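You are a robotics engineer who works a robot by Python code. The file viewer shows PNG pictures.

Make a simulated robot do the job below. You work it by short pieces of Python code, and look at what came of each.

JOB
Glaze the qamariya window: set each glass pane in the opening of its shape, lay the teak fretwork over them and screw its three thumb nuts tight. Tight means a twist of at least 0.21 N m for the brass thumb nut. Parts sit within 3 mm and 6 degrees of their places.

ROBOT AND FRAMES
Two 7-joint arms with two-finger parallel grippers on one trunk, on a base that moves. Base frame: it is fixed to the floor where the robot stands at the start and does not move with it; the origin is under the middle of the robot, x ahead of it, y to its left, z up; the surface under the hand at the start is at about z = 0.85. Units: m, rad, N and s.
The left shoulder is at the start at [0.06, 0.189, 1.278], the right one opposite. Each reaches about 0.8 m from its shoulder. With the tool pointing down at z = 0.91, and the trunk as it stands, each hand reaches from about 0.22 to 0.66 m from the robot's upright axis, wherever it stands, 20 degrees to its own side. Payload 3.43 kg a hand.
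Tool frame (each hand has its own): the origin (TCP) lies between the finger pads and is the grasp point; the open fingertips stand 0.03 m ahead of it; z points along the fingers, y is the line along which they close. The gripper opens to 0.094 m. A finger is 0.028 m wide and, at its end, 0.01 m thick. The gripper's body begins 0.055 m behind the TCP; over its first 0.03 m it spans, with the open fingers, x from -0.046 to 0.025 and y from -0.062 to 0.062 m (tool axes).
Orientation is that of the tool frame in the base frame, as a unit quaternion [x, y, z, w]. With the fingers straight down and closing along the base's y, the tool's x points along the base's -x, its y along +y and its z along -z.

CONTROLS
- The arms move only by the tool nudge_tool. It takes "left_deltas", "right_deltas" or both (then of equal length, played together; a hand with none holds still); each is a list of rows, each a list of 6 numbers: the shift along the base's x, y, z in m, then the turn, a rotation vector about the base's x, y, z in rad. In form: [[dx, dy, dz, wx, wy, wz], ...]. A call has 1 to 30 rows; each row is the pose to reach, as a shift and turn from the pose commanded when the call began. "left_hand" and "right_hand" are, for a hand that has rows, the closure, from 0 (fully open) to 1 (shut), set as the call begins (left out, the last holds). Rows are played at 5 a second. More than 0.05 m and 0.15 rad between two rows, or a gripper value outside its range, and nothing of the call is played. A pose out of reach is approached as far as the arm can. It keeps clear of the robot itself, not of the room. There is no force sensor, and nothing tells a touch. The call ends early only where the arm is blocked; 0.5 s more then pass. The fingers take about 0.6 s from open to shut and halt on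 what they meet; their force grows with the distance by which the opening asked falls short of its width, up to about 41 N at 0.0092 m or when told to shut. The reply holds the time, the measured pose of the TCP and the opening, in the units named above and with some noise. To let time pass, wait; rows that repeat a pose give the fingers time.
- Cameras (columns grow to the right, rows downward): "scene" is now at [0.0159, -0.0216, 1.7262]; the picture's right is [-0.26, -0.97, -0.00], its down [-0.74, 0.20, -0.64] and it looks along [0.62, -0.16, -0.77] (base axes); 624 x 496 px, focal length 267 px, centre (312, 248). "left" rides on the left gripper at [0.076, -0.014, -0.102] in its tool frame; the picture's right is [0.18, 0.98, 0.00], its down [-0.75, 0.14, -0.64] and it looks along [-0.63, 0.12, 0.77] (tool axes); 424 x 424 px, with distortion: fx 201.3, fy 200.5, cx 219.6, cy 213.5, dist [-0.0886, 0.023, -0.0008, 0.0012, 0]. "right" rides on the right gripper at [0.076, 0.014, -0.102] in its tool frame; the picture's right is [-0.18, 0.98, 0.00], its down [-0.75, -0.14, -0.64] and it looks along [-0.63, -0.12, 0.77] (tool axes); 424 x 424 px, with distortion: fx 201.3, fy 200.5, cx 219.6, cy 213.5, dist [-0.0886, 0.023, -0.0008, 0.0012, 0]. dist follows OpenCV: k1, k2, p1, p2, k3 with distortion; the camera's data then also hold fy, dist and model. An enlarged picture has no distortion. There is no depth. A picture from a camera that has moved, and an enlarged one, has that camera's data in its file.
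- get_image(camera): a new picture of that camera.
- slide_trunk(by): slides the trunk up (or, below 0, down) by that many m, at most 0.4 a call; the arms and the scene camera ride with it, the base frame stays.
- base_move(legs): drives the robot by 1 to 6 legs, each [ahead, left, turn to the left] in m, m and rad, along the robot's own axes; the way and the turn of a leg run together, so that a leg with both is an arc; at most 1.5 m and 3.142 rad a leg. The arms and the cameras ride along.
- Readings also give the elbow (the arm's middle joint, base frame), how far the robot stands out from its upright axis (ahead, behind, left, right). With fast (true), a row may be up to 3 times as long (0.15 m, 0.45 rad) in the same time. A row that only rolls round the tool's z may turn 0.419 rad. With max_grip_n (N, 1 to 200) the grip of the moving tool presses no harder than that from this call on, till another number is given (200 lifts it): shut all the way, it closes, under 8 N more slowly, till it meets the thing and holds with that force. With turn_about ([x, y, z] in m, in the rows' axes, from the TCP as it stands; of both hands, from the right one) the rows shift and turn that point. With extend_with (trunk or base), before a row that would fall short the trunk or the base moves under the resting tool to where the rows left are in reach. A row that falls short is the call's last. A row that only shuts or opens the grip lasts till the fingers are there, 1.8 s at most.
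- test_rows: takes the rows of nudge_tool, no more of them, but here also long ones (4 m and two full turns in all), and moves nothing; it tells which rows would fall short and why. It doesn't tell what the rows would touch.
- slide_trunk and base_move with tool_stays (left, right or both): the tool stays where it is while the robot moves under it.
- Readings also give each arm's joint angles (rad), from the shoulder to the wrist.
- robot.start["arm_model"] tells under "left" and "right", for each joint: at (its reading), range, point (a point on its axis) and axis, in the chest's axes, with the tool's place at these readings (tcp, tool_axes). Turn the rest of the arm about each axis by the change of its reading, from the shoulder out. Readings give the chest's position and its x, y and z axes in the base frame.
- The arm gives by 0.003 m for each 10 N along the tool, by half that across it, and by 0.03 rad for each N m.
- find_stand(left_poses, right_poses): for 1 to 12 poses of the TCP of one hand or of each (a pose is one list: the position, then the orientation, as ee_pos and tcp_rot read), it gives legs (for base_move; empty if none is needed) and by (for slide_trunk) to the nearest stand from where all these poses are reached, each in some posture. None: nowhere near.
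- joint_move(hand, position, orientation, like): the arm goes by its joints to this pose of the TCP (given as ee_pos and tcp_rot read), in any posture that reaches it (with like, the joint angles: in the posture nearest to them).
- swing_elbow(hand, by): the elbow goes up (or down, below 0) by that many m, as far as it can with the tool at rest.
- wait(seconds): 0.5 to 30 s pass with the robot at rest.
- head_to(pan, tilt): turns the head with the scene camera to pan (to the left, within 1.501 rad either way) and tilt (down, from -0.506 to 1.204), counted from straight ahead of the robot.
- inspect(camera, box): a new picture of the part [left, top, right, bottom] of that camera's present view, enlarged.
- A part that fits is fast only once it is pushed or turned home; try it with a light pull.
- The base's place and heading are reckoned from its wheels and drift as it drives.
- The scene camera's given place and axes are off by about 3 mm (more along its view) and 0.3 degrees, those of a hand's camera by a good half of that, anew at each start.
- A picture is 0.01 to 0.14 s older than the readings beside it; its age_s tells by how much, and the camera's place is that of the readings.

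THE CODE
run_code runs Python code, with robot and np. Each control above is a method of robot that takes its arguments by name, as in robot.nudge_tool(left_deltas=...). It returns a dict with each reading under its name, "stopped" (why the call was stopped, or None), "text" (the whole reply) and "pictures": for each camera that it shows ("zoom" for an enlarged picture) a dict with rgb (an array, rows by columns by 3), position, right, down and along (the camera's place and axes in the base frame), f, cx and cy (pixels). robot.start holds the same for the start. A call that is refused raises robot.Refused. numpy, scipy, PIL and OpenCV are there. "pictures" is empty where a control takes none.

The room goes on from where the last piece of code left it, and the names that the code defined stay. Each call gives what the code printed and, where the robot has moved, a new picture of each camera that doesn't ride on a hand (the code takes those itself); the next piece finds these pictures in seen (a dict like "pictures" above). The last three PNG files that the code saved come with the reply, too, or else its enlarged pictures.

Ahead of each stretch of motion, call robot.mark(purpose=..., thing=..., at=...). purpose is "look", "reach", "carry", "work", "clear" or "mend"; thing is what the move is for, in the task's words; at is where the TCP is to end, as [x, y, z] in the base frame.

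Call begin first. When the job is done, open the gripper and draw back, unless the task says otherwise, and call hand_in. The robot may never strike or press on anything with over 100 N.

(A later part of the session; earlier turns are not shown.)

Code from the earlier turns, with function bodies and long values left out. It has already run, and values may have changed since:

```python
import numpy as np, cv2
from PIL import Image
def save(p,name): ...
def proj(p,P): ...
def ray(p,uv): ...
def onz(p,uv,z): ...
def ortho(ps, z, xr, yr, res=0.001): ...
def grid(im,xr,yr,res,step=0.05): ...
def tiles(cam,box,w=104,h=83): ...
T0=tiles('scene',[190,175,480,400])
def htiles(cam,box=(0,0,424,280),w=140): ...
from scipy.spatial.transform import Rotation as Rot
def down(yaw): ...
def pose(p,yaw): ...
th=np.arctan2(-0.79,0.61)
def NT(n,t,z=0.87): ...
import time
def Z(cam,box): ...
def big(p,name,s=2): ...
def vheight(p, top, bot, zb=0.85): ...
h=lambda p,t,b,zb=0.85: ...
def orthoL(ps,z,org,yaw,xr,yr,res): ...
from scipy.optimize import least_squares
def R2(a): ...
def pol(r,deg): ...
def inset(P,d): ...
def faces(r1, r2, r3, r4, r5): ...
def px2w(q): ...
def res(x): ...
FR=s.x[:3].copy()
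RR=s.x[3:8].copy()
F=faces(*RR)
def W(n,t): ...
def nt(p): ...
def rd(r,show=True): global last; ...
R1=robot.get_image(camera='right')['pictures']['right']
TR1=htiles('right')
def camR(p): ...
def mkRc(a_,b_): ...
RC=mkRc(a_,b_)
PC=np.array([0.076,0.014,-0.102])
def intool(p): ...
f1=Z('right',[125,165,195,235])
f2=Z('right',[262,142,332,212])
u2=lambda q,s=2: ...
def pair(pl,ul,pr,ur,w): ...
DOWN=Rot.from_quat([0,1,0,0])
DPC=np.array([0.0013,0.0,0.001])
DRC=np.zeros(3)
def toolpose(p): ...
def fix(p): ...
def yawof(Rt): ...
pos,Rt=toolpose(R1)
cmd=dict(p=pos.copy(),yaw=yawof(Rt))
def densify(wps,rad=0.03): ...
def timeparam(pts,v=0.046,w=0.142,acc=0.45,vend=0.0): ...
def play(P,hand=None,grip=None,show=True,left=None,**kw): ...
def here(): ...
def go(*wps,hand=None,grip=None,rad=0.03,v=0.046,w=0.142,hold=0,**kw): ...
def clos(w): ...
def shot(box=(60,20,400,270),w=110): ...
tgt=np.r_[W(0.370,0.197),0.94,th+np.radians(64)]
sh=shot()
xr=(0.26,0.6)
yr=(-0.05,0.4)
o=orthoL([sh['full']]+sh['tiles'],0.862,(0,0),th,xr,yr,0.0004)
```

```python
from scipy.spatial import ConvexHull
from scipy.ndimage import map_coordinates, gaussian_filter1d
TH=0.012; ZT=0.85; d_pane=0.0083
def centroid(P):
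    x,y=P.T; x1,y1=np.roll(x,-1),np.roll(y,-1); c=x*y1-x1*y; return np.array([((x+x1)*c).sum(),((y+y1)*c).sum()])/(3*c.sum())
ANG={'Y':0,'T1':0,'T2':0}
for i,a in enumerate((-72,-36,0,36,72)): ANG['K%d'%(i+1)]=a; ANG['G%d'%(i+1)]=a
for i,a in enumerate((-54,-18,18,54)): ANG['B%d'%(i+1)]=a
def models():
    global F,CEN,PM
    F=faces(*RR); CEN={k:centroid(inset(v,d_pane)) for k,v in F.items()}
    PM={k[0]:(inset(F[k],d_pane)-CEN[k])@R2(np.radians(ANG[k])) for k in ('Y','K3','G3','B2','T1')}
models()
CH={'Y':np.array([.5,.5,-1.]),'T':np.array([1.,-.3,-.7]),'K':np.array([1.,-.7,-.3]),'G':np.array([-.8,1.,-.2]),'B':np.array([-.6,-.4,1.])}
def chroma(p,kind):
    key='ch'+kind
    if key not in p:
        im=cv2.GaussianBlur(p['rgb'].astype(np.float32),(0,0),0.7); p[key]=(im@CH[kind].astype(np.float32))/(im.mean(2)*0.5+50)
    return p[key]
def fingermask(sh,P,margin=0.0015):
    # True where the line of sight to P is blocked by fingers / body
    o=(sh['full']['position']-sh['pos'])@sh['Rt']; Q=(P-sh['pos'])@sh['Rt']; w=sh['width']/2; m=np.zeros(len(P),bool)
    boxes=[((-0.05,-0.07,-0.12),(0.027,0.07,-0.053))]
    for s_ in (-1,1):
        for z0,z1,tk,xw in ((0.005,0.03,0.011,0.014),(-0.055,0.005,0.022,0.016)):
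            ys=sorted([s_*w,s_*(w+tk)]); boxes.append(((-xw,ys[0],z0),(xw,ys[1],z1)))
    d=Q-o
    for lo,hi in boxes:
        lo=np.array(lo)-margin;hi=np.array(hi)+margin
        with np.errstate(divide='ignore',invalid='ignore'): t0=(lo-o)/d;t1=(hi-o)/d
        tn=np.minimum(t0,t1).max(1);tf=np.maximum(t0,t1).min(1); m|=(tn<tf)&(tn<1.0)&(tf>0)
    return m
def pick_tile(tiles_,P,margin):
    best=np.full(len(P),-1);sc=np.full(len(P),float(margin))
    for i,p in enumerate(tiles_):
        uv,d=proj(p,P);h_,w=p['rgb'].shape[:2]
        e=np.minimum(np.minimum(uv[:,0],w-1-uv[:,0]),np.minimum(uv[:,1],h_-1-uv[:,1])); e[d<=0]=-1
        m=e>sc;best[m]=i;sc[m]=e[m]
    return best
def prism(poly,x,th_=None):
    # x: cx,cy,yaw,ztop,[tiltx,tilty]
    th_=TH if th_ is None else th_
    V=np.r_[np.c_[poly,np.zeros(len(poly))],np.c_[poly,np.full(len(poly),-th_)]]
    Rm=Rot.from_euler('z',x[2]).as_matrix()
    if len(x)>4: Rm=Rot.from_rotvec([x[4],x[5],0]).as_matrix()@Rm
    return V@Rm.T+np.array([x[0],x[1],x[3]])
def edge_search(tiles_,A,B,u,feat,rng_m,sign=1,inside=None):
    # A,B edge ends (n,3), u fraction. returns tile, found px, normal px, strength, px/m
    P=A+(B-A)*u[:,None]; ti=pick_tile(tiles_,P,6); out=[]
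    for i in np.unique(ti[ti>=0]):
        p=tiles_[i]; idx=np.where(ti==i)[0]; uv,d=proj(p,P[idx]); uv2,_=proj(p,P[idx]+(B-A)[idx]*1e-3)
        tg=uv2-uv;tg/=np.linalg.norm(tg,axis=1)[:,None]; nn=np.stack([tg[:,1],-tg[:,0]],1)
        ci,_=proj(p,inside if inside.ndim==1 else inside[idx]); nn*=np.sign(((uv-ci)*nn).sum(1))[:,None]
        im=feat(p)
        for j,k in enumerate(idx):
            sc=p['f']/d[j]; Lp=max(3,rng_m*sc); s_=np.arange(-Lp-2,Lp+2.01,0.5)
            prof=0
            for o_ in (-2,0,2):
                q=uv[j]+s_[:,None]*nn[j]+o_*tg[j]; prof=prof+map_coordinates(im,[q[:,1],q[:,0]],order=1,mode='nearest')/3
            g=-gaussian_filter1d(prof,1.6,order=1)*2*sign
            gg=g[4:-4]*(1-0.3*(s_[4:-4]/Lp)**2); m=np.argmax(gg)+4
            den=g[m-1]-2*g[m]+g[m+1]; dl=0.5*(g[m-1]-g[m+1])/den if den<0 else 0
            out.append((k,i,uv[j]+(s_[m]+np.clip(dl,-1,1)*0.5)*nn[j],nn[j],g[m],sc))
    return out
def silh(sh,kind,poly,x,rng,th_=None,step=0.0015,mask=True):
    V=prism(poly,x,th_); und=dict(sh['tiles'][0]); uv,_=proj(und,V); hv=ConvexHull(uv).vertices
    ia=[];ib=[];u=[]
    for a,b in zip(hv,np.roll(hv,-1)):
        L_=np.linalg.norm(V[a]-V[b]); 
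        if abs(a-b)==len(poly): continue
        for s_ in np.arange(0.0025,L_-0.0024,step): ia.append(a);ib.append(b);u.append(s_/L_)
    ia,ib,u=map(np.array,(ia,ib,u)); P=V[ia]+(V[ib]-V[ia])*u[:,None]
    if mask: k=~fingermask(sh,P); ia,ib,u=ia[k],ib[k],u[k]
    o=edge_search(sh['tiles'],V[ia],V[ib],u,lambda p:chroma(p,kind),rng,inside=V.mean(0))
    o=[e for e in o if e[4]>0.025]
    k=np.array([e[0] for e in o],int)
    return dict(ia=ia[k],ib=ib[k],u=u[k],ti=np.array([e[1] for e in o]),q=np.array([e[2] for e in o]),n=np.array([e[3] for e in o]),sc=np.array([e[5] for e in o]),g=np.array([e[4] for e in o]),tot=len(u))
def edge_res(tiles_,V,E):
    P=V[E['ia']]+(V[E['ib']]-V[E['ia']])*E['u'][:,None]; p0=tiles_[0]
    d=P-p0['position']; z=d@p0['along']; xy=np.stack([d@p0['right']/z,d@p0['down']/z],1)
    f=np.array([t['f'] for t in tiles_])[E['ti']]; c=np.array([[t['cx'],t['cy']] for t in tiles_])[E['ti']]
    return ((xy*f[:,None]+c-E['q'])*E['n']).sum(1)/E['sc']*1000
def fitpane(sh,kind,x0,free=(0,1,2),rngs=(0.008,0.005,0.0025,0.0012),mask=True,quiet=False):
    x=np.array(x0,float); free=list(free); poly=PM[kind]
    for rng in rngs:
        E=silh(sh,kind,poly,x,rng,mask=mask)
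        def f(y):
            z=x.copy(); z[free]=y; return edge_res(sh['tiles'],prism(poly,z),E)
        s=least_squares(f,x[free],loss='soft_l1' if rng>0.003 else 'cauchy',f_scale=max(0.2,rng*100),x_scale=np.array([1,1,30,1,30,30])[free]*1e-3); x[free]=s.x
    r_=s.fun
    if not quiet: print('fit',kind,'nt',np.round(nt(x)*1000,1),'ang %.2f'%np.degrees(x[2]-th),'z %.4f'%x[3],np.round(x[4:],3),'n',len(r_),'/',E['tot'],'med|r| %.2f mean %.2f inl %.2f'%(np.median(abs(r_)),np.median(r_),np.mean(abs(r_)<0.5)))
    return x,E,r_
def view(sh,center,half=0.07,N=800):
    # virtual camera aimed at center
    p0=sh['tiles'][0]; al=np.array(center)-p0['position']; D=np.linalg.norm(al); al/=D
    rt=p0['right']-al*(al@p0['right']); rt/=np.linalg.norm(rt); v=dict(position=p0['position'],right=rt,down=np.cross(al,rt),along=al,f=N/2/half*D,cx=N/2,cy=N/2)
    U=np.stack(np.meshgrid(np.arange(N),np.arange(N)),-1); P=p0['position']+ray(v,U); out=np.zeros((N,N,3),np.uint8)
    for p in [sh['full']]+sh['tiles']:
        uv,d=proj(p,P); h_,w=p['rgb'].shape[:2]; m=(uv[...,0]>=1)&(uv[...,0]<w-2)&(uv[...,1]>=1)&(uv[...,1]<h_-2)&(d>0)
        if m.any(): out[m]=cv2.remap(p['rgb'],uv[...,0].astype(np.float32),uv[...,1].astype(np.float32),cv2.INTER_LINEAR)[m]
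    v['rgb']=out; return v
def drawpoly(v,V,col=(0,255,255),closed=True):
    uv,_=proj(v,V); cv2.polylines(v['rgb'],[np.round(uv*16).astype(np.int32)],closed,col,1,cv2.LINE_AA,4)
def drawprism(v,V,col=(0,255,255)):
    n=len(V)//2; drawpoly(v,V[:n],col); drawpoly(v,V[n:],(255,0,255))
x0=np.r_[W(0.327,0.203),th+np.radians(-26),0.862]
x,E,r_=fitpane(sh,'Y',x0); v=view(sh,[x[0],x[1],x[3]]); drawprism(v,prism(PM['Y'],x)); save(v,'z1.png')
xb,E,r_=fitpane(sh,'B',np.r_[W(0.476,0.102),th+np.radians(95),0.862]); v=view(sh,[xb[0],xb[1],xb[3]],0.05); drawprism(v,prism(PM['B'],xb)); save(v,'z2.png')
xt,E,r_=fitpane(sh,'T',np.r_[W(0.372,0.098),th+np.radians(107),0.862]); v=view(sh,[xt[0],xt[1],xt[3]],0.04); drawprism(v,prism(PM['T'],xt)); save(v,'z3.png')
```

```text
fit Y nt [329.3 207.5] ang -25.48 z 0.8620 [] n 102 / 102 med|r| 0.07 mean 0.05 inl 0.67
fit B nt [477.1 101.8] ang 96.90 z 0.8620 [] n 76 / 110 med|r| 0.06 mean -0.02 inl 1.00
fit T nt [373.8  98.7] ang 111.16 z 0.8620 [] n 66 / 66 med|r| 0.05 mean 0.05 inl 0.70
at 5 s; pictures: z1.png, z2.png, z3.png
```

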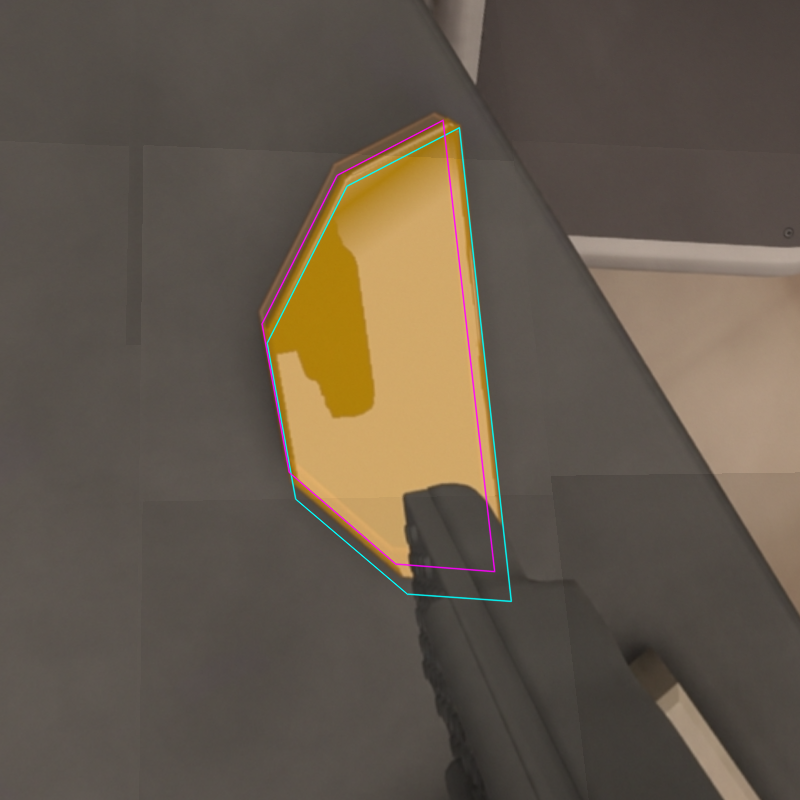

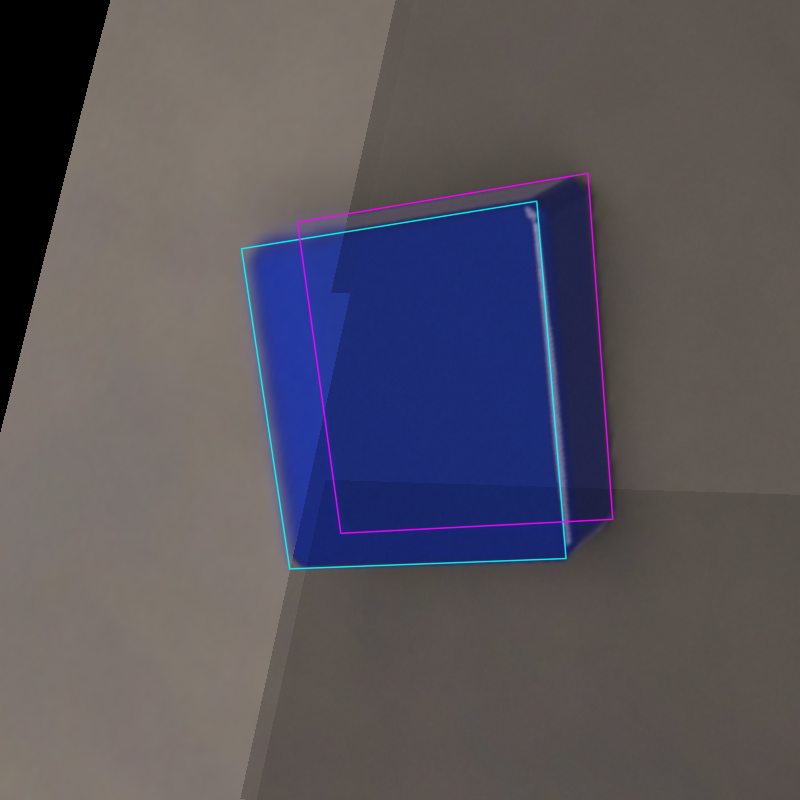

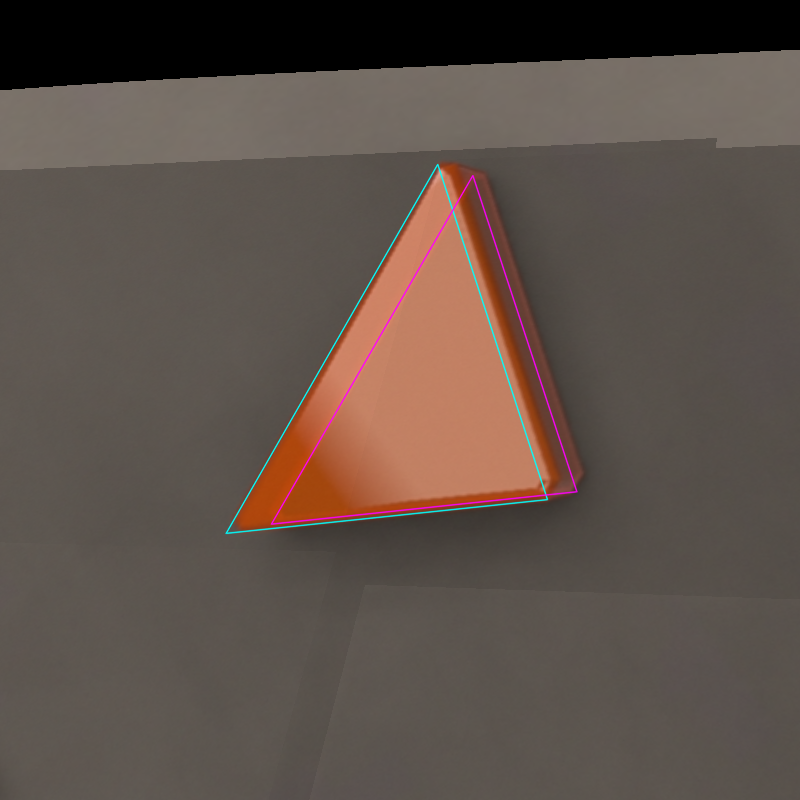

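```python
BEV=0.0006
def chroma(p,kind):
    key='c2'+kind
    if key not in p:
        im=cv2.GaussianBlur(p['rgb'].astype(np.float32),(0,0),0.7); c_=(im@CH[kind].astype(np.float32))/(im.mean(2)*0.35+60)
        p[key]=np.sign(c_)*np.abs(c_)**0.8
    return p[key]
def prism(poly,x,th_=None,bev=0.0):
    th_=TH if th_ is None else th_
    V=np.r_[np.c_[poly,np.full(len(poly),-bev)],np.c_[poly,np.full(len(poly),-th_+bev)]]
    Rm=Rot.from_euler('z',x[2]).as_matrix()
    if len(x)>4: Rm=Rot.from_rotvec([x[4],x[5],0]).as_matrix()@Rm
    return V@Rm.T+np.array([x[0],x[1],x[3]])
def silh(sh,kind,poly,x,rng,th_=None,step=0.0015,mask=True,split=False):
    V=prism(poly,x,th_,BEV); n=len(poly); tiles_=sh['tiles']; cam=tiles_[0]['position']; out=[]; tot=0
    for a in range(n):
        b=(a+1)%n; L_=np.linalg.norm(V[a]-V[b]); u=np.arange(0.003,L_-0.0029,step)/L_
        if len(u)==0: continue
        nrm=np.cross(V[b]-V[a],V[a]-V[a+n]); near=(cam-V[a])@nrm>0
        P=V[a]+np.outer(u,V[b]-V[a]); Pb=V[a+n]+np.outer(u,V[b+n]-V[a+n])
        ok=~fingermask(sh,P) if mask else np.ones(len(u),bool); okb=(~fingermask(sh,Pb) if mask else ok)&near
        ti=pick_tile(tiles_,(P+Pb)/2 if near else P,8); tot+=(ok&(ti>=0)).sum()
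        for j in np.where(ok&(ti>=0))[0]:
            p=tiles_[ti[j]]; (uv,uv2,uvb,ci),d=proj(p,np.array([P[j],P[j]+(V[b]-V[a])*1e-3,Pb[j],V[:n].mean(0)]))
            tg=(uv2-uv)/np.linalg.norm(uv2-uv); nn=np.array([tg[1],-tg[0]]); nn*=np.sign((uv-ci)@nn)
            sc=p['f']/d[0]; Lp=max(2.5,rng*sc); wd=max(0,(uvb-uv)@nn) if okb[j] else 0
            s_=np.arange(-np.ceil(Lp)-4,Lp+4.01,0.5); im=chroma(p,kind)
            def grad(o):
                q=o+s_[None,:,None]*nn+np.array([-2,0,2])[:,None,None]*tg
                return -2*gaussian_filter1d(map_coordinates(im,[q[...,1],q[...,0]],order=1,mode='nearest').mean(0),1.6,order=1)
            def peak(g):
                gg=np.where(abs(s_)<=Lp,g*(1-0.3*(s_/Lp)**2),-9); m=np.argmax(gg); den=g[m-1]-2*g[m]+g[m+1]
                return s_[m]+0.5*(np.clip(0.5*(g[m-1]-g[m+1])/den,-1,1) if den<0 else 0),g[m]
            sq=lambda g:np.sqrt(np.maximum(g,0)+0.005)-np.sqrt(0.005)
            g=grad(uv)
            if split and wd>4:
                s0,g0=peak(grad(uvb))
                if g0>0.02: out.append((a+n,b+n,u[j],ti[j],uvb+s0*nn,nn,sc,g0))
                s0,g0=peak(g)
            elif wd>2: 
                s0,g0=peak(sq(g)+sq(grad(uvb))); g0=g0**2
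            else: s0,g0=peak(g)
            if g0>0.02: out.append((a,b,u[j],ti[j],uv+s0*nn,nn,sc,g0))
    E={k:np.array([e[i] for e in out]) for i,k in enumerate(('ia','ib','u','ti','q','n','sc','g'))}; E['tot']=tot; return E
def fitpane(sh,kind,x0,free=(0,1,2),rngs=(0.008,0.005,0.0025,0.0012),mask=True,quiet=False,poly=None):
    x=np.array(x0,float); free=list(free); poly=PM[kind] if poly is None else poly
    for rng in rngs:
        E=silh(sh,kind,poly,x,rng,mask=mask)
        def f(y):
            z=x.copy(); z[free]=y; return edge_res(sh['tiles'],prism(poly,z,None,BEV),E)
        s=least_squares(f,x[free],loss='soft_l1',f_scale=max(0.4,rng*150),x_scale=np.array([1,1,30,1,30,30])[free]*1e-3); x[free]=s.x
    r_=s.fun
    if not quiet: print('fit',kind,'nt',np.round(nt(x)*1000,1),'ang %.2f'%np.degrees(x[2]-th),'z %.4f'%x[3],np.round(x[4:],3),'n',len(r_),'/',E['tot'],'med|r| %.2f inl %.2f'%(np.median(abs(r_)),np.mean(abs(r_)<0.5)),'edges',[round(float(np.median(r_[E['ia']==a])),2) if (E['ia']==a).any() else None for a in range(len(poly))])
    return x,E,r_
def shot(box=(10,5,414,275),w=110):
    ps=[]
    nx=int(np.ceil((box[2]-box[0]-w)/(w-20)))+1; ny=int(np.ceil((box[3]-box[1]-w)/(w-20)))+1
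    for l in np.linspace(box[0],box[2]-w,nx):
        for t in np.linspace(box[1],box[3]-w,ny):
            ps.append(fix(Z('right',[l,t,int(l)+w,int(t)+w])))
    full=fix(robot.get_image(camera='right')['pictures']['right'])
    pos,Rt=toolpose(full)
    return dict(tiles=ps,full=full,pos=pos,Rt=Rt,yaw=yawof(Rt),cmd=here(),width=last['right_width'],ee=np.array(last['right_ee_pos']))
t0=time.time(); sh=shot(); print(time.time()-t0,len(sh['tiles'])); sh0=sh
pos,Rt=toolpose(R1); shR1=dict(tiles=[fix(p) for p in TR1],full=fix(R1),pos=pos,Rt=Rt,width=0.094)
ims=[]
for kind,x0,hf in (('Y',x,0.06),('B',xb,0.05),('T',xt,0.04)):
    xx,E,r_=fitpane(sh,kind,x0); v=view(sh,[xx[0],xx[1],xx[3]],hf,600); drawprism(v,prism(PM[kind],xx,None,BEV)); ims.append(v['rgb'])
    fitpane(sh,kind,xx,free=(0,1,2,3),rngs=(0.002,0.0012))
save(dict(rgb=np.hstack(ims)),'z1.png')
for z_ in (0.856,0.859,0.862,0.865):
    for kind,n_,t_,a_ in (('B',0.477,0.102,96),('G',0.658,0.152,-76),('T',0.623,0.055,-147)):
        try: fitpane(sh,kind,np.r_[W(n_,t_),th+np.radians(a_),z_]); fitpane(shR1,kind,np.r_[W(n_,t_),th+np.radians(a_),z_])
        except Exception as e: print(kind,e)
```

```text
14.037208080291748 15
fit Y nt [328.1 205.1] ang -25.66 z 0.8620 [] n 99 / 99 med|r| 0.13 inl 1.00 edges [0.24, -0.13, -0.36, 0.1, None, -0.1]
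fit Y nt [328.1 205. ] ang -25.59 z 0.8624 [] n 99 / 99 med|r| 0.11 inl 1.00 edges [0.3, -0.1, -0.31, 0.17, None, -0.06]
fit B nt [477.3 101.8] ang 97.13 z 0.8620 [] n 108 / 108 med|r| 0.27 inl 0.81 edges [0.22, -0.34, 0.56, -0.2]
fit B nt [476.4 102.1] ang 96.79 z 0.8629 [] n 108 / 108 med|r| 0.20 inl 0.82 edges [0.18, -0.22, 0.62, -0.13]
fit T nt [373.2  98.7] ang 111.16 z 0.8620 [] n 66 / 66 med|r| 0.48 inl 0.62 edges [-0.48, -0.41, -1.06]
fit T nt [370.  100.5] ang 111.08 z 0.8717 [] n 66 / 66 med|r| 0.02 inl 1.00 edges [-0.01, 0.01, 0.0]
fit B nt [482.3 100.5] ang 97.88 z 0.8560 [] n 108 / 108 med|r| 0.49 inl 0.50 edges [-0.36, -1.13, -0.24, -0.59]
fit B nt [480.1 100. ] ang 95.51 z 0.8560 [] n 81 / 101 med|r| 0.92 inl 0.33 edges [-1.09, 0.04, -1.12, None]
fit G nt [661.5 153.2] ang -78.20 z 0.8560 [] n 108 / 108 med|r| 0.26 inl 0.81 edges [-0.35, 0.78, 0.03, -0.21, None, None]
fit G nt [661.8 151.7] ang -77.10 z 0.8560 [] n 134 / 134 med|r| 0.14 inl 0.83 edges [-0.03, -0.23, -0.13, -0.11, 0.39, -0.87]
T arrays used as indices must be of integer (or boolean) type
fit B nt [479.9 101.1] ang 97.81 z 0.8590 [] n 108 / 108 med|r| 0.27 inl 0.71 edges [0.01, -0.75, 0.04, -0.43]
fit B nt [479.8 100.3] ang 95.42 z 0.8590 [] n 85 / 100 med|r| 0.72 inl 0.32 edges [-0.9, -0.07, -0.88, -1.66]
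fit G nt [657.4 153.5] ang -77.82 z 0.8590 [] n 107 / 107 med|r| 0.13 inl 0.88 edges [-0.25, 0.71, -0.01, -0.11, None, None]
fit G nt [660.4 151.9] ang -76.99 z 0.8590 [] n 133 / 133 med|r| 0.13 inl 0.92 edges [0.08, -0.22, -0.07, 0.0, 1.18, -0.37]
T arrays used as indices must be of integer (or boolean) type
fit B nt [477.3 101.8] ang 97.13 z 0.8620 [] n 108 / 108 med|r| 0.27 inl 0.81 edges [0.22, -0.34, 0.56, -0.2]
fit B nt [479.4 100.5] ang 95.62 z 0.8620 [] n 95 / 98 med|r| 0.73 inl 0.28 edges [-0.68, -0.33, -0.82, -1.3]
fit G nt [653.2 153.7] ang -77.44 z 0.8620 [] n 106 / 106 med|r| 0.05 inl 0.94 edges [-0.13, 0.52, -0.05, -0.03, None, None]
fit G nt [658.9 152. ] ang -76.91 z 0.8620 [] n 132 / 132 med|r| 0.15 inl 0.97 edges [0.24, -0.05, 0.06, 0.14, 1.56, 0.02]
T arrays used as indices must be of integer (or boolean) type
fit B nt [474.4 102.6] ang 96.65 z 0.8650 [] n 108 / 108 med|r| 0.19 inl 0.93 edges [0.26, 0.08, 0.22, 0.11]
fit B nt [479.2 100.8] ang 96.04 z 0.8650 [] n 97 / 97 med|r| 0.59 inl 0.39 edges [-0.52, -0.33, -0.61, -1.19]
fit G nt [649.1 154. ] ang -77.01 z 0.8650 [] n 105 / 105 med|r| 0.11 inl 0.93 edges [-0.07, 1.08, -0.1, 0.01, None, None]
fit G nt [657.4 152.1] ang -76.80 z 0.8650 [] n 132 / 132 med|r| 0.29 inl 0.87 edges [0.37, 0.09, 0.22, 0.27, 1.85, 0.42]
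T arrays used as indices must be of integer (or boolean) type
at 5 s; pictures: z1.png
```

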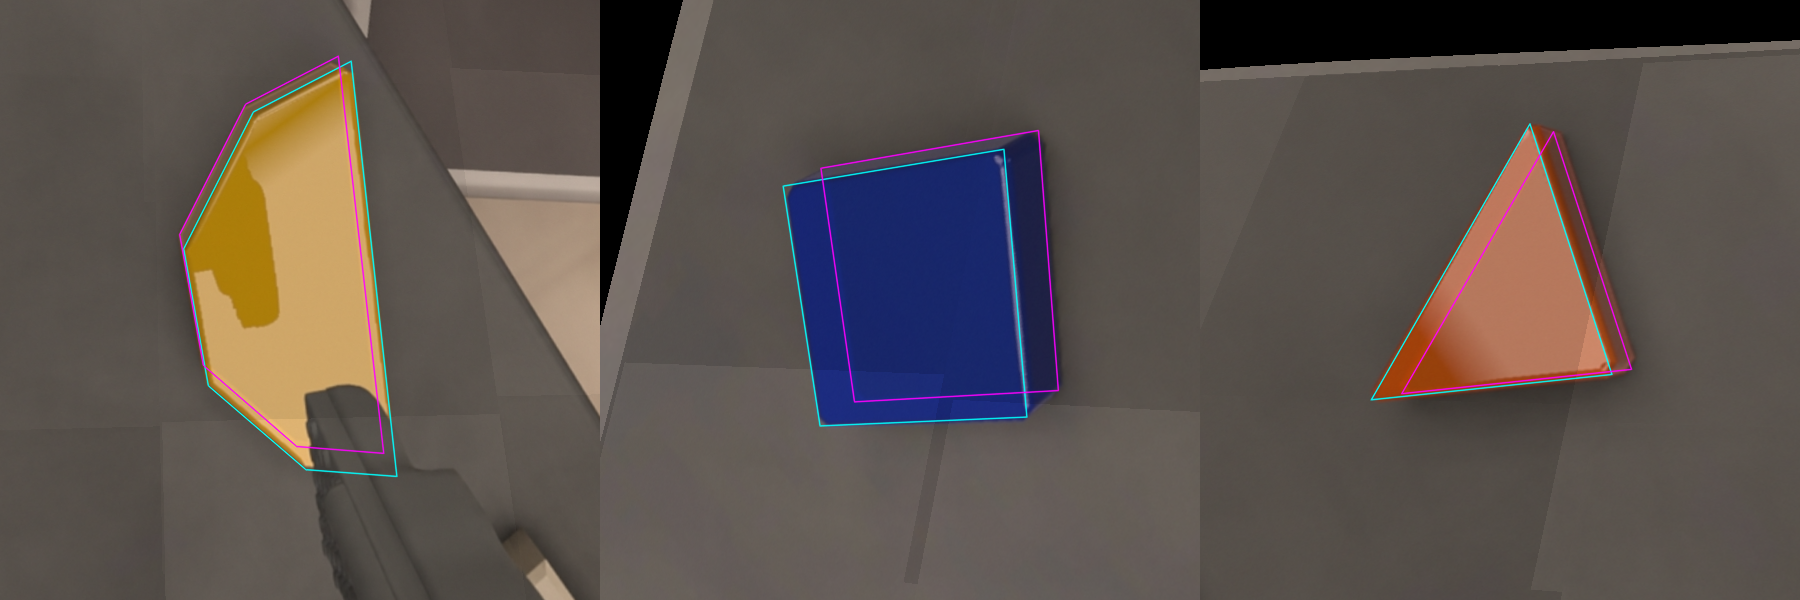

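```python
xY,E,r_=fitpane(sh0,'Y',np.r_[W(0.328,0.205),th+np.radians(-25.6),0.859])
def gripinfo(kind):
    P=PM[kind]
    if kind=='B':
        e=P[1]-P[0]; e2=P[2]-P[3]; e=e/np.linalg.norm(e)+e2/np.linalg.norm(e2); a=np.arctan2(e[1],e[0])+np.pi/2
    else: a=0.0
    ax=np.array([np.cos(a),np.sin(a)]); s_=P@ax
    return ax*(s_.max()+s_.min())/2,a,s_.max()-s_.min()
for k in 'YKGBT': print(k,gripinfo(k))
g,a,wY=gripinfo('Y'); gp=xY[:2]+R2(xY[2])@g
def err(sh): return np.r_[sh['pos']-sh['cmd'][:3],sh['yaw']-sh['cmd'][3]]
tgt=np.r_[gp,0.903,xY[2]+np.pi/2]-err(sh0)
robot.mark(purpose='reach',thing='yellow glass pane',at=[float(gp[0]),float(gp[1]),0.884])
go(tgt)
sh1=shot(); print(err(sh1)*1000,sh1['Rt'][:,2],sh1['pos']-sh1['ee'])
for z_ in (0.856,0.859,0.862):
    fitpane(sh0,'Y',np.r_[xY[:3],z_]); fitpane(sh1,'Y',np.r_[xY[:3],z_])
big(sh1['full'],'z1.png',2)
```

```text
fit Y nt [328.2 205.6] ang -26.56 z 0.8590 [] n 98 / 98 med|r| 0.32 inl 0.74 edges [-0.02, -0.21, -0.44, -0.27, None, -0.44]
Y (array([0.00261914, 0.        ]), 0.0, np.float64(0.03681895822899775))
K (array([0.00470864, 0.        ]), 0.0, np.float64(0.07923527851397824))
G (array([-0.00254086, -0.        ]), 0.0, np.float64(0.04357124956967723))
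B (array([3.78040667e-05, 3.07852528e-05]), np.float64(0.6834221228327069), np.float64(0.04474162562821452))
T (array([0.00448184, 0.        ]), 0.0, np.float64(0.02689102324539122))
t 6.1 pos [ 0.3645 -0.137   0.9022] yaw(tab) 63.80 z-axis [-0.0046  0.0056] w 0.062 j [1.229, 0.557, 1.063, 1.925, 0.003, -0.4, -1.443] stopped None
[-2.1202735   1.917447    0.63937685 -0.61005401] [-6.80010774e-04  4.11282534e-03 -9.99991311e-01] [-1.30191900e-03  1.23866351e-03  5.37686219e-05]
fit Y nt [328.5 207.5] ang -27.14 z 0.8560 [] n 98 / 98 med|r| 0.57 inl 0.46 edges [-0.7, -0.32, -0.88, -0.22, None, -0.52]
fit Y nt [328.1 206.2] ang -25.42 z 0.8560 [] n 124 / 124 med|r| 0.50 inl 0.51 edges [-0.5, -0.44, -1.24, -1.25, -1.23, -0.39]
fit Y nt [328.2 205.6] ang -26.56 z 0.8590 [] n 98 / 98 med|r| 0.32 inl 0.74 edges [-0.02, -0.21, -0.44, -0.27, None, -0.44]
fit Y nt [327.7 205.4] ang -25.47 z 0.8590 [] n 124 / 124 med|r| 0.29 inl 0.76 edges [-0.28, -0.3, -0.65, -0.51, -0.29, -0.27]
fit Y nt [328.1 205.1] ang -25.66 z 0.8620 [] n 99 / 99 med|r| 0.13 inl 1.00 edges [0.24, -0.13, -0.36, 0.1, None, -0.1]
fit Y nt [326.9 204.3] ang -25.52 z 0.8620 [] n 124 / 124 med|r| 0.07 inl 0.94 edges [0.33, 0.06, -0.18, 0.11, 0.51, 0.01]
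at 6 s; pictures: scene, z1.png
```

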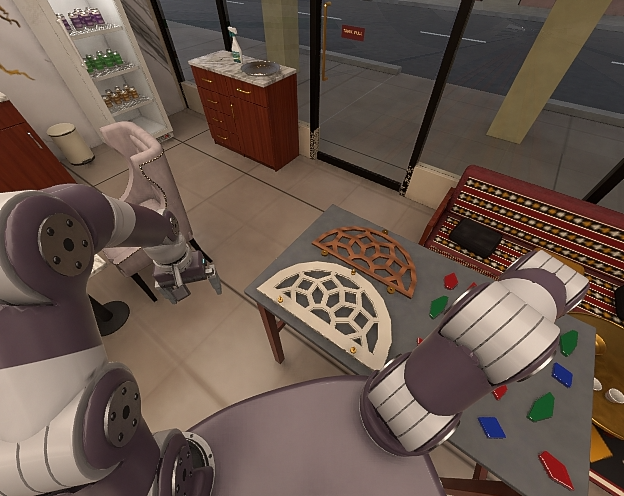

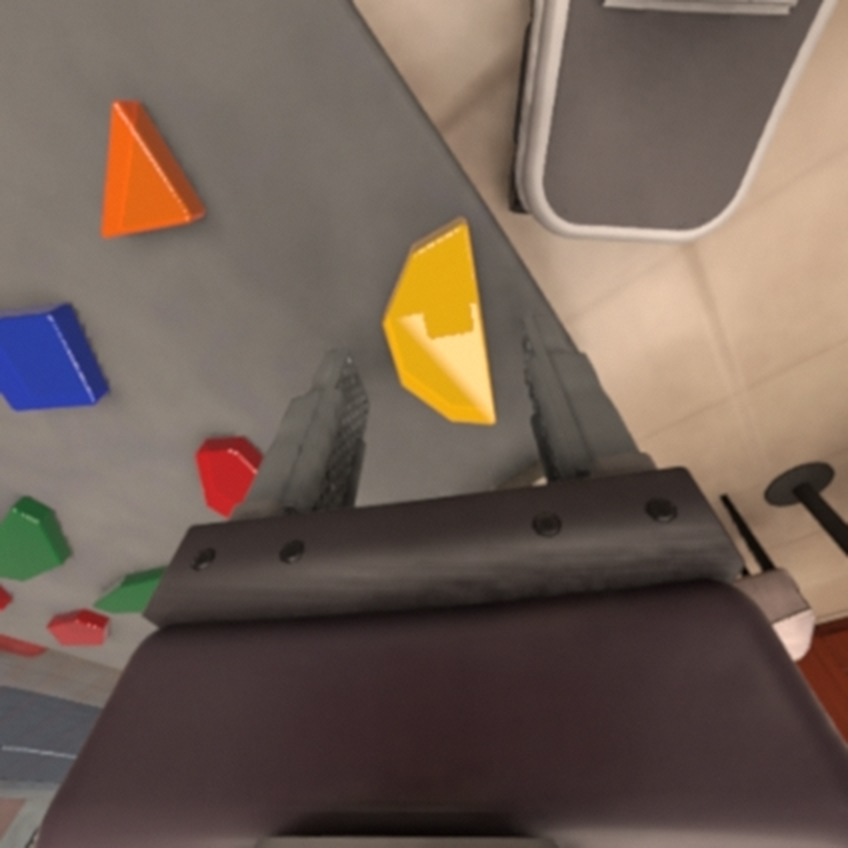

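```python
def lum(p):
    if 'lum' not in p: p['lum']=np.log(cv2.GaussianBlur(p['rgb'].astype(np.float32),(0,0),0.5).mean(2)+5)
    return p['lum']
def profiles(tiles_,fr,z,keys=None,S=np.arange(0.002,0.024,0.0001),sh=None,Fd=None):
    out=[]; cam=np.array(tiles_[0]['position'])
    for k,P in (Fd or F).items():
        if keys and k not in keys: continue
        Pw=P@R2(fr[2]).T+fr[:2]; Pi=inset(P,0.012)@R2(fr[2]).T+fr[:2]
        for a in range(len(P)):
            b=(a+1)%len(P); e=Pw[b]-Pw[a]; e/=np.linalg.norm(e); nn=np.array([-e[1],e[0]])
            l0,l1=(Pi[a]-Pw[a])@e,(Pi[b]-Pw[a])@e
            if l1-l0<0.012: continue
            mid=(l0+l1)/2; hw=min((l1-l0)/2,0.008)
            Q=Pw[a]+np.linspace(mid-hw,mid+hw,15)[:,None,None]*e+S[None,:,None]*nn; Q=np.concatenate([Q,np.full(Q.shape[:2]+(1,),z)],-1)
            if sh is not None and fingermask(sh,Q.reshape(-1,3)[::7]).any(): continue
            ti=pick_tile(tiles_,Q[7,60][None],10)[0]
            if ti<0: continue
            uv,_=proj(tiles_[ti],Q); h_,w=tiles_[ti]['rgb'].shape[:2]
            if uv.min()<0 or uv[...,0].max()>w-1 or uv[...,1].max()>h_-1: continue
            pr=map_coordinates(lum(tiles_[ti]),[uv[...,1],uv[...,0]],order=1).mean(0)
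            out.append(dict(k=k,a=a,slope=(cam[:2]-Q[7,40,:2])@nn/(cam[2]-z),pr=pr-pr[:15].mean(),n=nn,P=Q[7,40]))
    return out
def showprof(pf,name):
    im=np.zeros((900,220*6,3),np.uint8)
    for e in pf:
        v=int(450-e['slope']*380)
        if 3<v<896: im[v-3:v+3]=np.repeat(np.clip(np.exp(e['pr'])*220,0,255),6)[None,:,None]
    for s_ in range(2,24): cv2.putText(im,str(s_),((s_-2)*60,12),0,0.45,(255,255,0),1); im[14:24,(s_-2)*60]=(255,255,0)
    for sl in np.arange(-1,1.1,0.25): cv2.putText(im,'%.2f'%sl,(1270,int(450-sl*380)+4),0,0.45,(255,255,0),1)
    Image.fromarray(im).save(name)
showprof(profiles(T0,FR,0.864),'z1.png')
```

```text
at 6 s; pictures: z1.png
```

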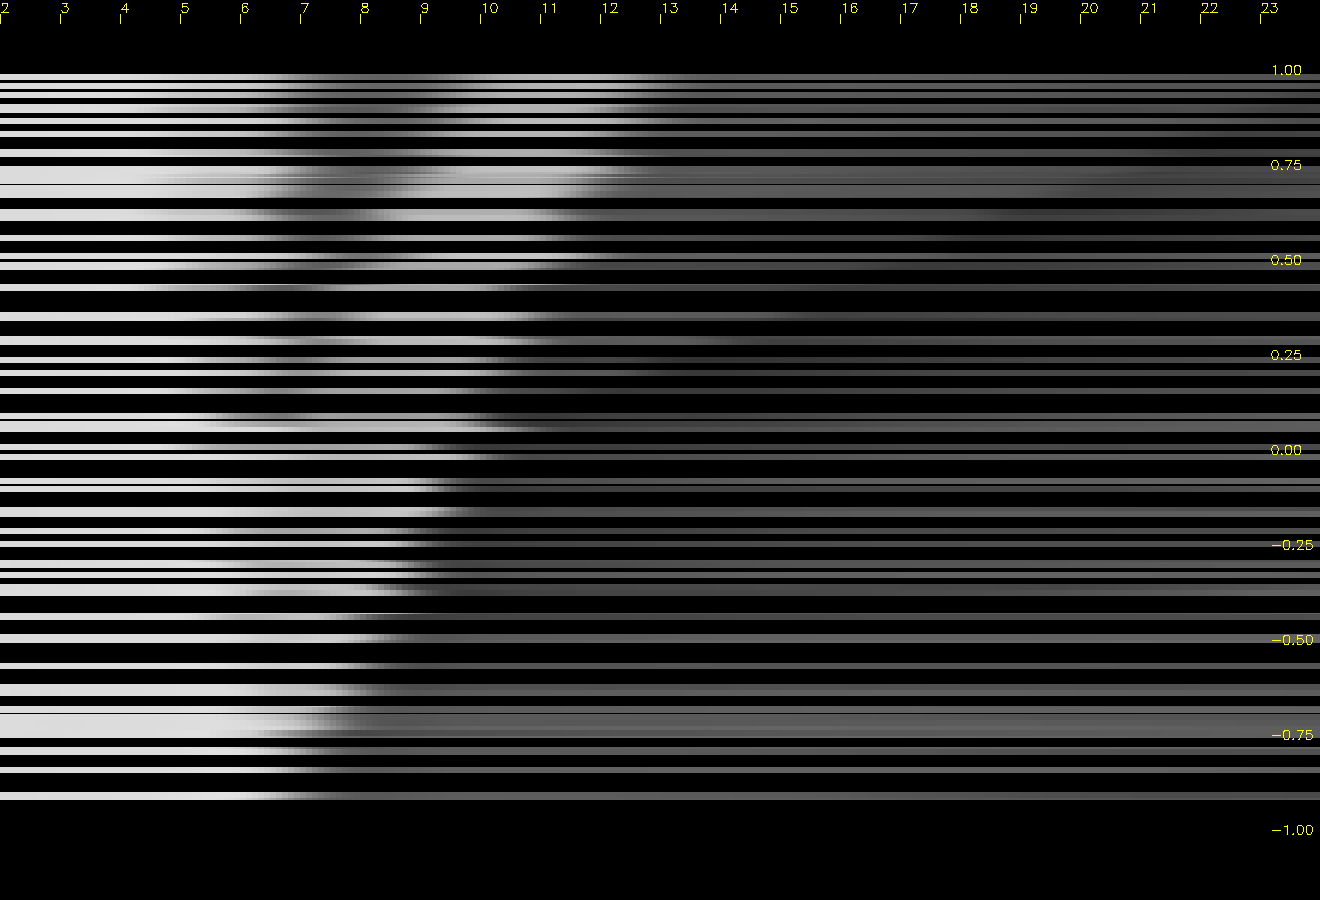

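```python
ZP=0.860
xY,E,r_=fitpane(sh1,'Y',np.r_[xY[:3],ZP]); gp=xY[:2]+R2(xY[2])@g
tgt=np.r_[gp,ZP-0.0065+0.03,xY[2]+np.pi/2]-err(sh1); print((tgt-here())*1000)
go(tgt,v=0.02)
play(here()[None],hand=1.0,grip=15)
sh2=shot(); print(err(sh2)*1000,sh2['Rt'][:,2],sh2['pos']-sh2['ee'])
for z_ in (0.858,0.860,0.862): xx,E,r_=fitpane(sh2,'Y',np.r_[xY[:3],z_],rngs=(0.003,0.0015,0.001))
xx,E,r_=fitpane(sh2,'Y',np.r_[xY[:3],ZP],rngs=(0.003,0.0015,0.001))
v=view(sh2,[xx[0],xx[1],xx[3]],0.055,1000); drawprism(v,prism(PM['Y'],xx,None,BEV)); save(v,'z1.png')
```

```text
fit Y nt [327.4 205. ] ang -25.49 z 0.8600 [] n 124 / 124 med|r| 0.20 inl 0.97 edges [-0.08, -0.2, -0.48, -0.3, -0.02, -0.18]
[ -0.24876729  -0.66239522 -18.75376862  13.42608159]
t 7.1 pos [ 0.3653 -0.1375  0.8826] yaw(tab) 64.37 z-axis [-0.0046  0.0055] w 0.062 j [1.229, 0.63, 1.077, 1.852, 0.005, -0.412, -1.456] stopped None
t 9.3 pos [ 0.365  -0.1371  0.8831] yaw(tab) 64.61 z-axis [-0.0022  0.0018] w 0.0371 j [1.229, 0.627, 1.079, 1.855, 0.009, -0.417, -1.464] stopped None
[-2.44945857  0.44974928  1.37477018 -0.09062609] [-0.00216909  0.00109986 -0.99999704] [-0.00237987 -0.00079143  0.00113539]
fit Y nt [329.4 204. ] ang -26.63 z 0.8580 [] n 85 / 85 med|r| 0.34 inl 0.75 edges [-0.32, -0.27, None, -0.38, -0.66, -0.28]
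fit Y nt [328.7 203.2] ang -26.59 z 0.8600 [] n 80 / 80 med|r| 0.13 inl 1.00 edges [0.05, -0.03, None, 0.06, -0.05, -0.02]
fit Y nt [327.8 203.1] ang -25.02 z 0.8620 [] n 70 / 70 med|r| 0.08 inl 1.00 edges [0.4, -0.09, None, -0.0, 0.37, 0.01]
fit Y nt [328.7 203.2] ang -26.59 z 0.8600 [] n 80 / 80 med|r| 0.13 inl 1.00 edges [0.05, -0.03, None, 0.06, -0.05, -0.02]
at 9 s; pictures: scene, z1.png
```

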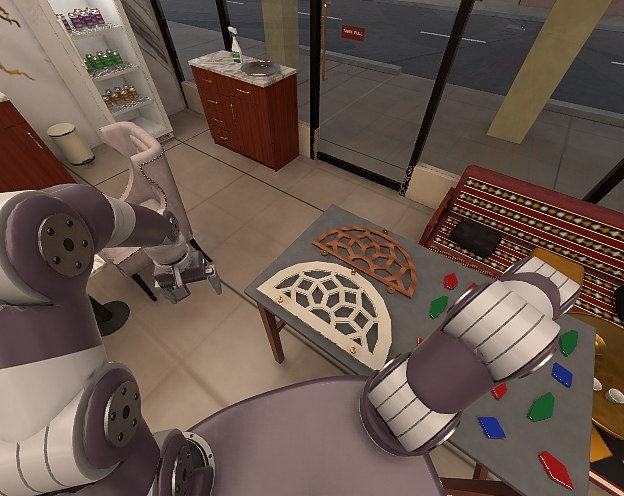

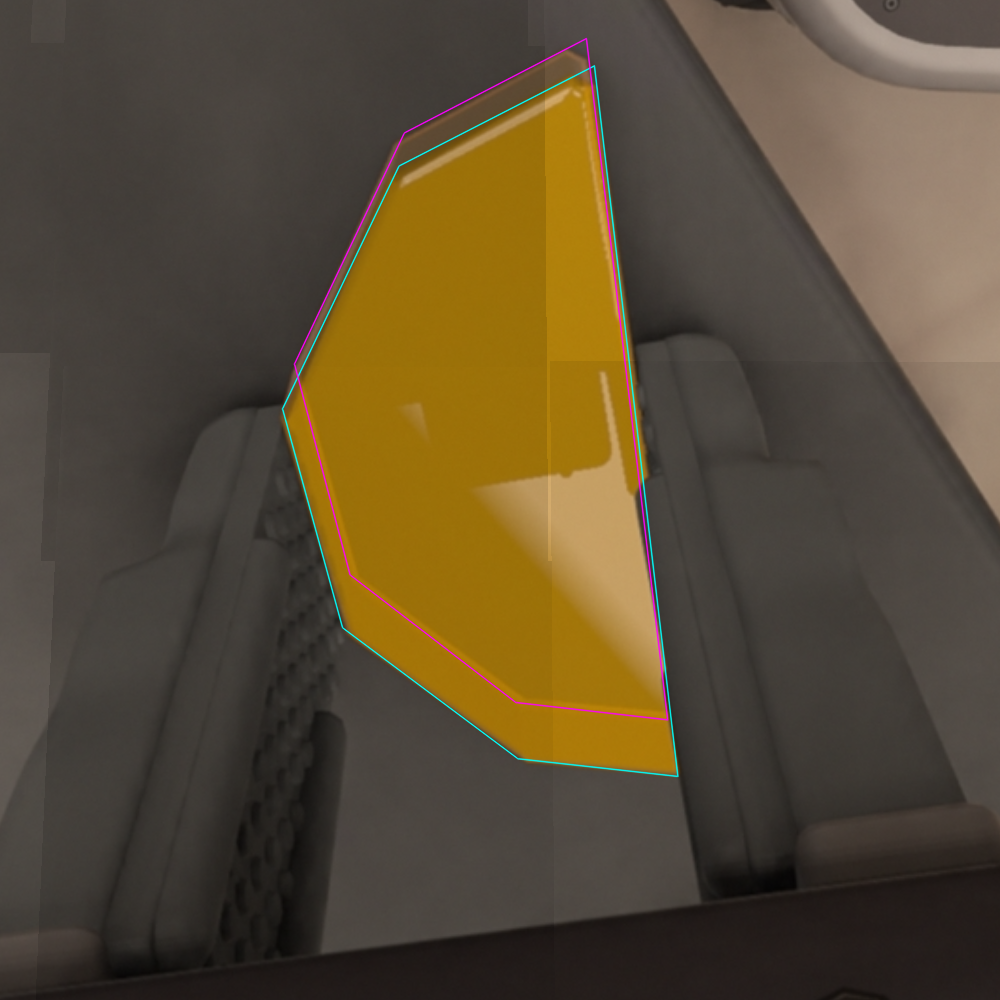

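```python
def fingermask(sh,P,margin=0.0):
    o=(sh['full']['position']-sh['pos'])@sh['Rt']; Q=(P-sh['pos'])@sh['Rt']; w=sh['width']/2; m=np.zeros(len(P),bool)
    boxes=[((-0.05,-0.07,-0.12),(0.028,0.07,-0.052))]
    for s_ in (-1,1):
        for z0,z1,t0_,tk,xw in ((0.005,0.031,0.0008,0.0125,0.0152),(-0.055,0.012,-0.0022,0.024,0.0165)):
            ys=sorted([s_*(w+t0_),s_*(w+tk)]); boxes.append(((-xw,ys[0],z0),(xw,ys[1],z1)))
    d=Q-o
    for lo,hi in boxes:
        lo=np.array(lo)-margin;hi=np.array(hi)+margin
        with np.errstate(divide='ignore',invalid='ignore'): t0=(lo-o)/d;t1=(hi-o)/d
        tn=np.minimum(t0,t1).max(1);tf=np.maximum(t0,t1).min(1); m|=(tn<tf)&(tn<0.99)&(tf>0)
    return m
def to_tool(sh,x):
    return np.r_[(np.array([x[0],x[1],x[3]])-sh['pos'])@sh['Rt'],x[2]-sh['yaw']]
def from_tool(sh,h_):
    P=sh['pos']+sh['Rt']@h_[:3]; return np.array([P[0],P[1],sh['yaw']+h_[3],P[2]])
for z_ in (0.860,0.861):
    xx,E,r_=fitpane(sh2,'Y',np.r_[xx[:2],sh2['yaw']-np.pi/2,z_],rngs=(0.002,0.0015,0.001)); inh=to_tool(sh2,xx); print(inh[:3]*1000,np.degrees(inh[3]))
ZF=0.8635
FR1=np.r_[W(0.348,0.5505),FR[2]]
def opening(k,fr): return np.r_[fr[:2]+R2(fr[2])@CEN[k],fr[2]+np.radians(ANG[k])]
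def tool_for(op,inh,turns=0):
    yaw=op[2]-inh[3]+2*np.pi*turns; Rt=(Rot.from_euler('z',yaw)*DOWN).as_matrix(); return np.r_[op[:2]-(Rt@inh[:3])[:2],yaw]
t_=tool_for(opening('Y',FR1),inh); e=np.mean([err(s_) for s_ in (sh0,sh1,sh2)],0); print(e)
ZC=0.945; ZH=0.915
tg=np.r_[t_[:2],ZH,t_[2]]-e
robot.mark(purpose='carry',thing='yellow glass pane',at=[float(tg[0]),float(tg[1]),0.897])
h0=here()
go(np.r_[h0[:2],ZC,h0[3]],np.r_[tg[:2],ZC,tg[3]],tg,rad=0.04)
sh3=shot(); print(err(sh3)*1000,sh3['Rt'][:,2])
xx,E,r_=fitpane(sh3,'Y',from_tool(sh3,inh),rngs=(0.002,0.0015,0.001)); print(to_tool(sh3,xx)*1000)
v=view(sh3,[xx[0],xx[1],xx[3]],0.11,1200); drawprism(v,prism(PM['Y'],xx,None,BEV))
def drawframe(v,fr,z,d=0.0098,dz=0.003,col=(0,255,0)):
    for k,P in F.items():
        V=np.c_[inset(P,d)@R2(fr[2]).T+fr[:2],np.full(len(P),z-dz)]
        if (proj(v,V)[1]>0.03).all(): drawpoly(v,V,col)
drawframe(v,FR1,ZF); save(v,'z1.png')
```

```text
fit Y nt [328.7 203.4] ang -26.31 z 0.8600 [] n 89 / 89 med|r| 0.11 inl 1.00 edges [0.03, -0.08, -0.14, -0.02, -0.06, -0.19]
[ 0.28478596  2.09051041 24.23920908] -90.84816669629295
fit Y nt [328.3 203.2] ang -25.74 z 0.8610 [] n 89 / 89 med|r| 0.10 inl 1.00 edges [0.23, -0.05, -0.17, 0.02, 0.17, -0.08]
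[ 0.64183685  2.39284515 23.24034373] -90.28290393058666
[-0.00201585  0.00113392  0.00113325 -0.00218237]
t 12.2 pos [0.6653 0.0416 0.9153] yaw(tab) 91.12 z-axis [-0.0051  0.0024] w 0.0371 j [-0.068, 0.785, 0.625, 1.559, 0.002, 0.176, -0.62] stopped None
[-3.0307034   1.80195028  0.43677315 -3.17116986] [-5.35847873e-03 -9.04808001e-04 -9.99985234e-01]
fit Y nt [370.8 550.5] ang 0.80 z 0.8911 [] n 89 / 89 med|r| 0.12 inl 1.00 edges [0.11, 0.08, -0.21, 0.07, 0.16, -0.04]
[ 4.43404871e-01  2.49925448e+00  2.32396819e+01 -1.57361607e+03]
at 12 s; pictures: scene, z1.png
```

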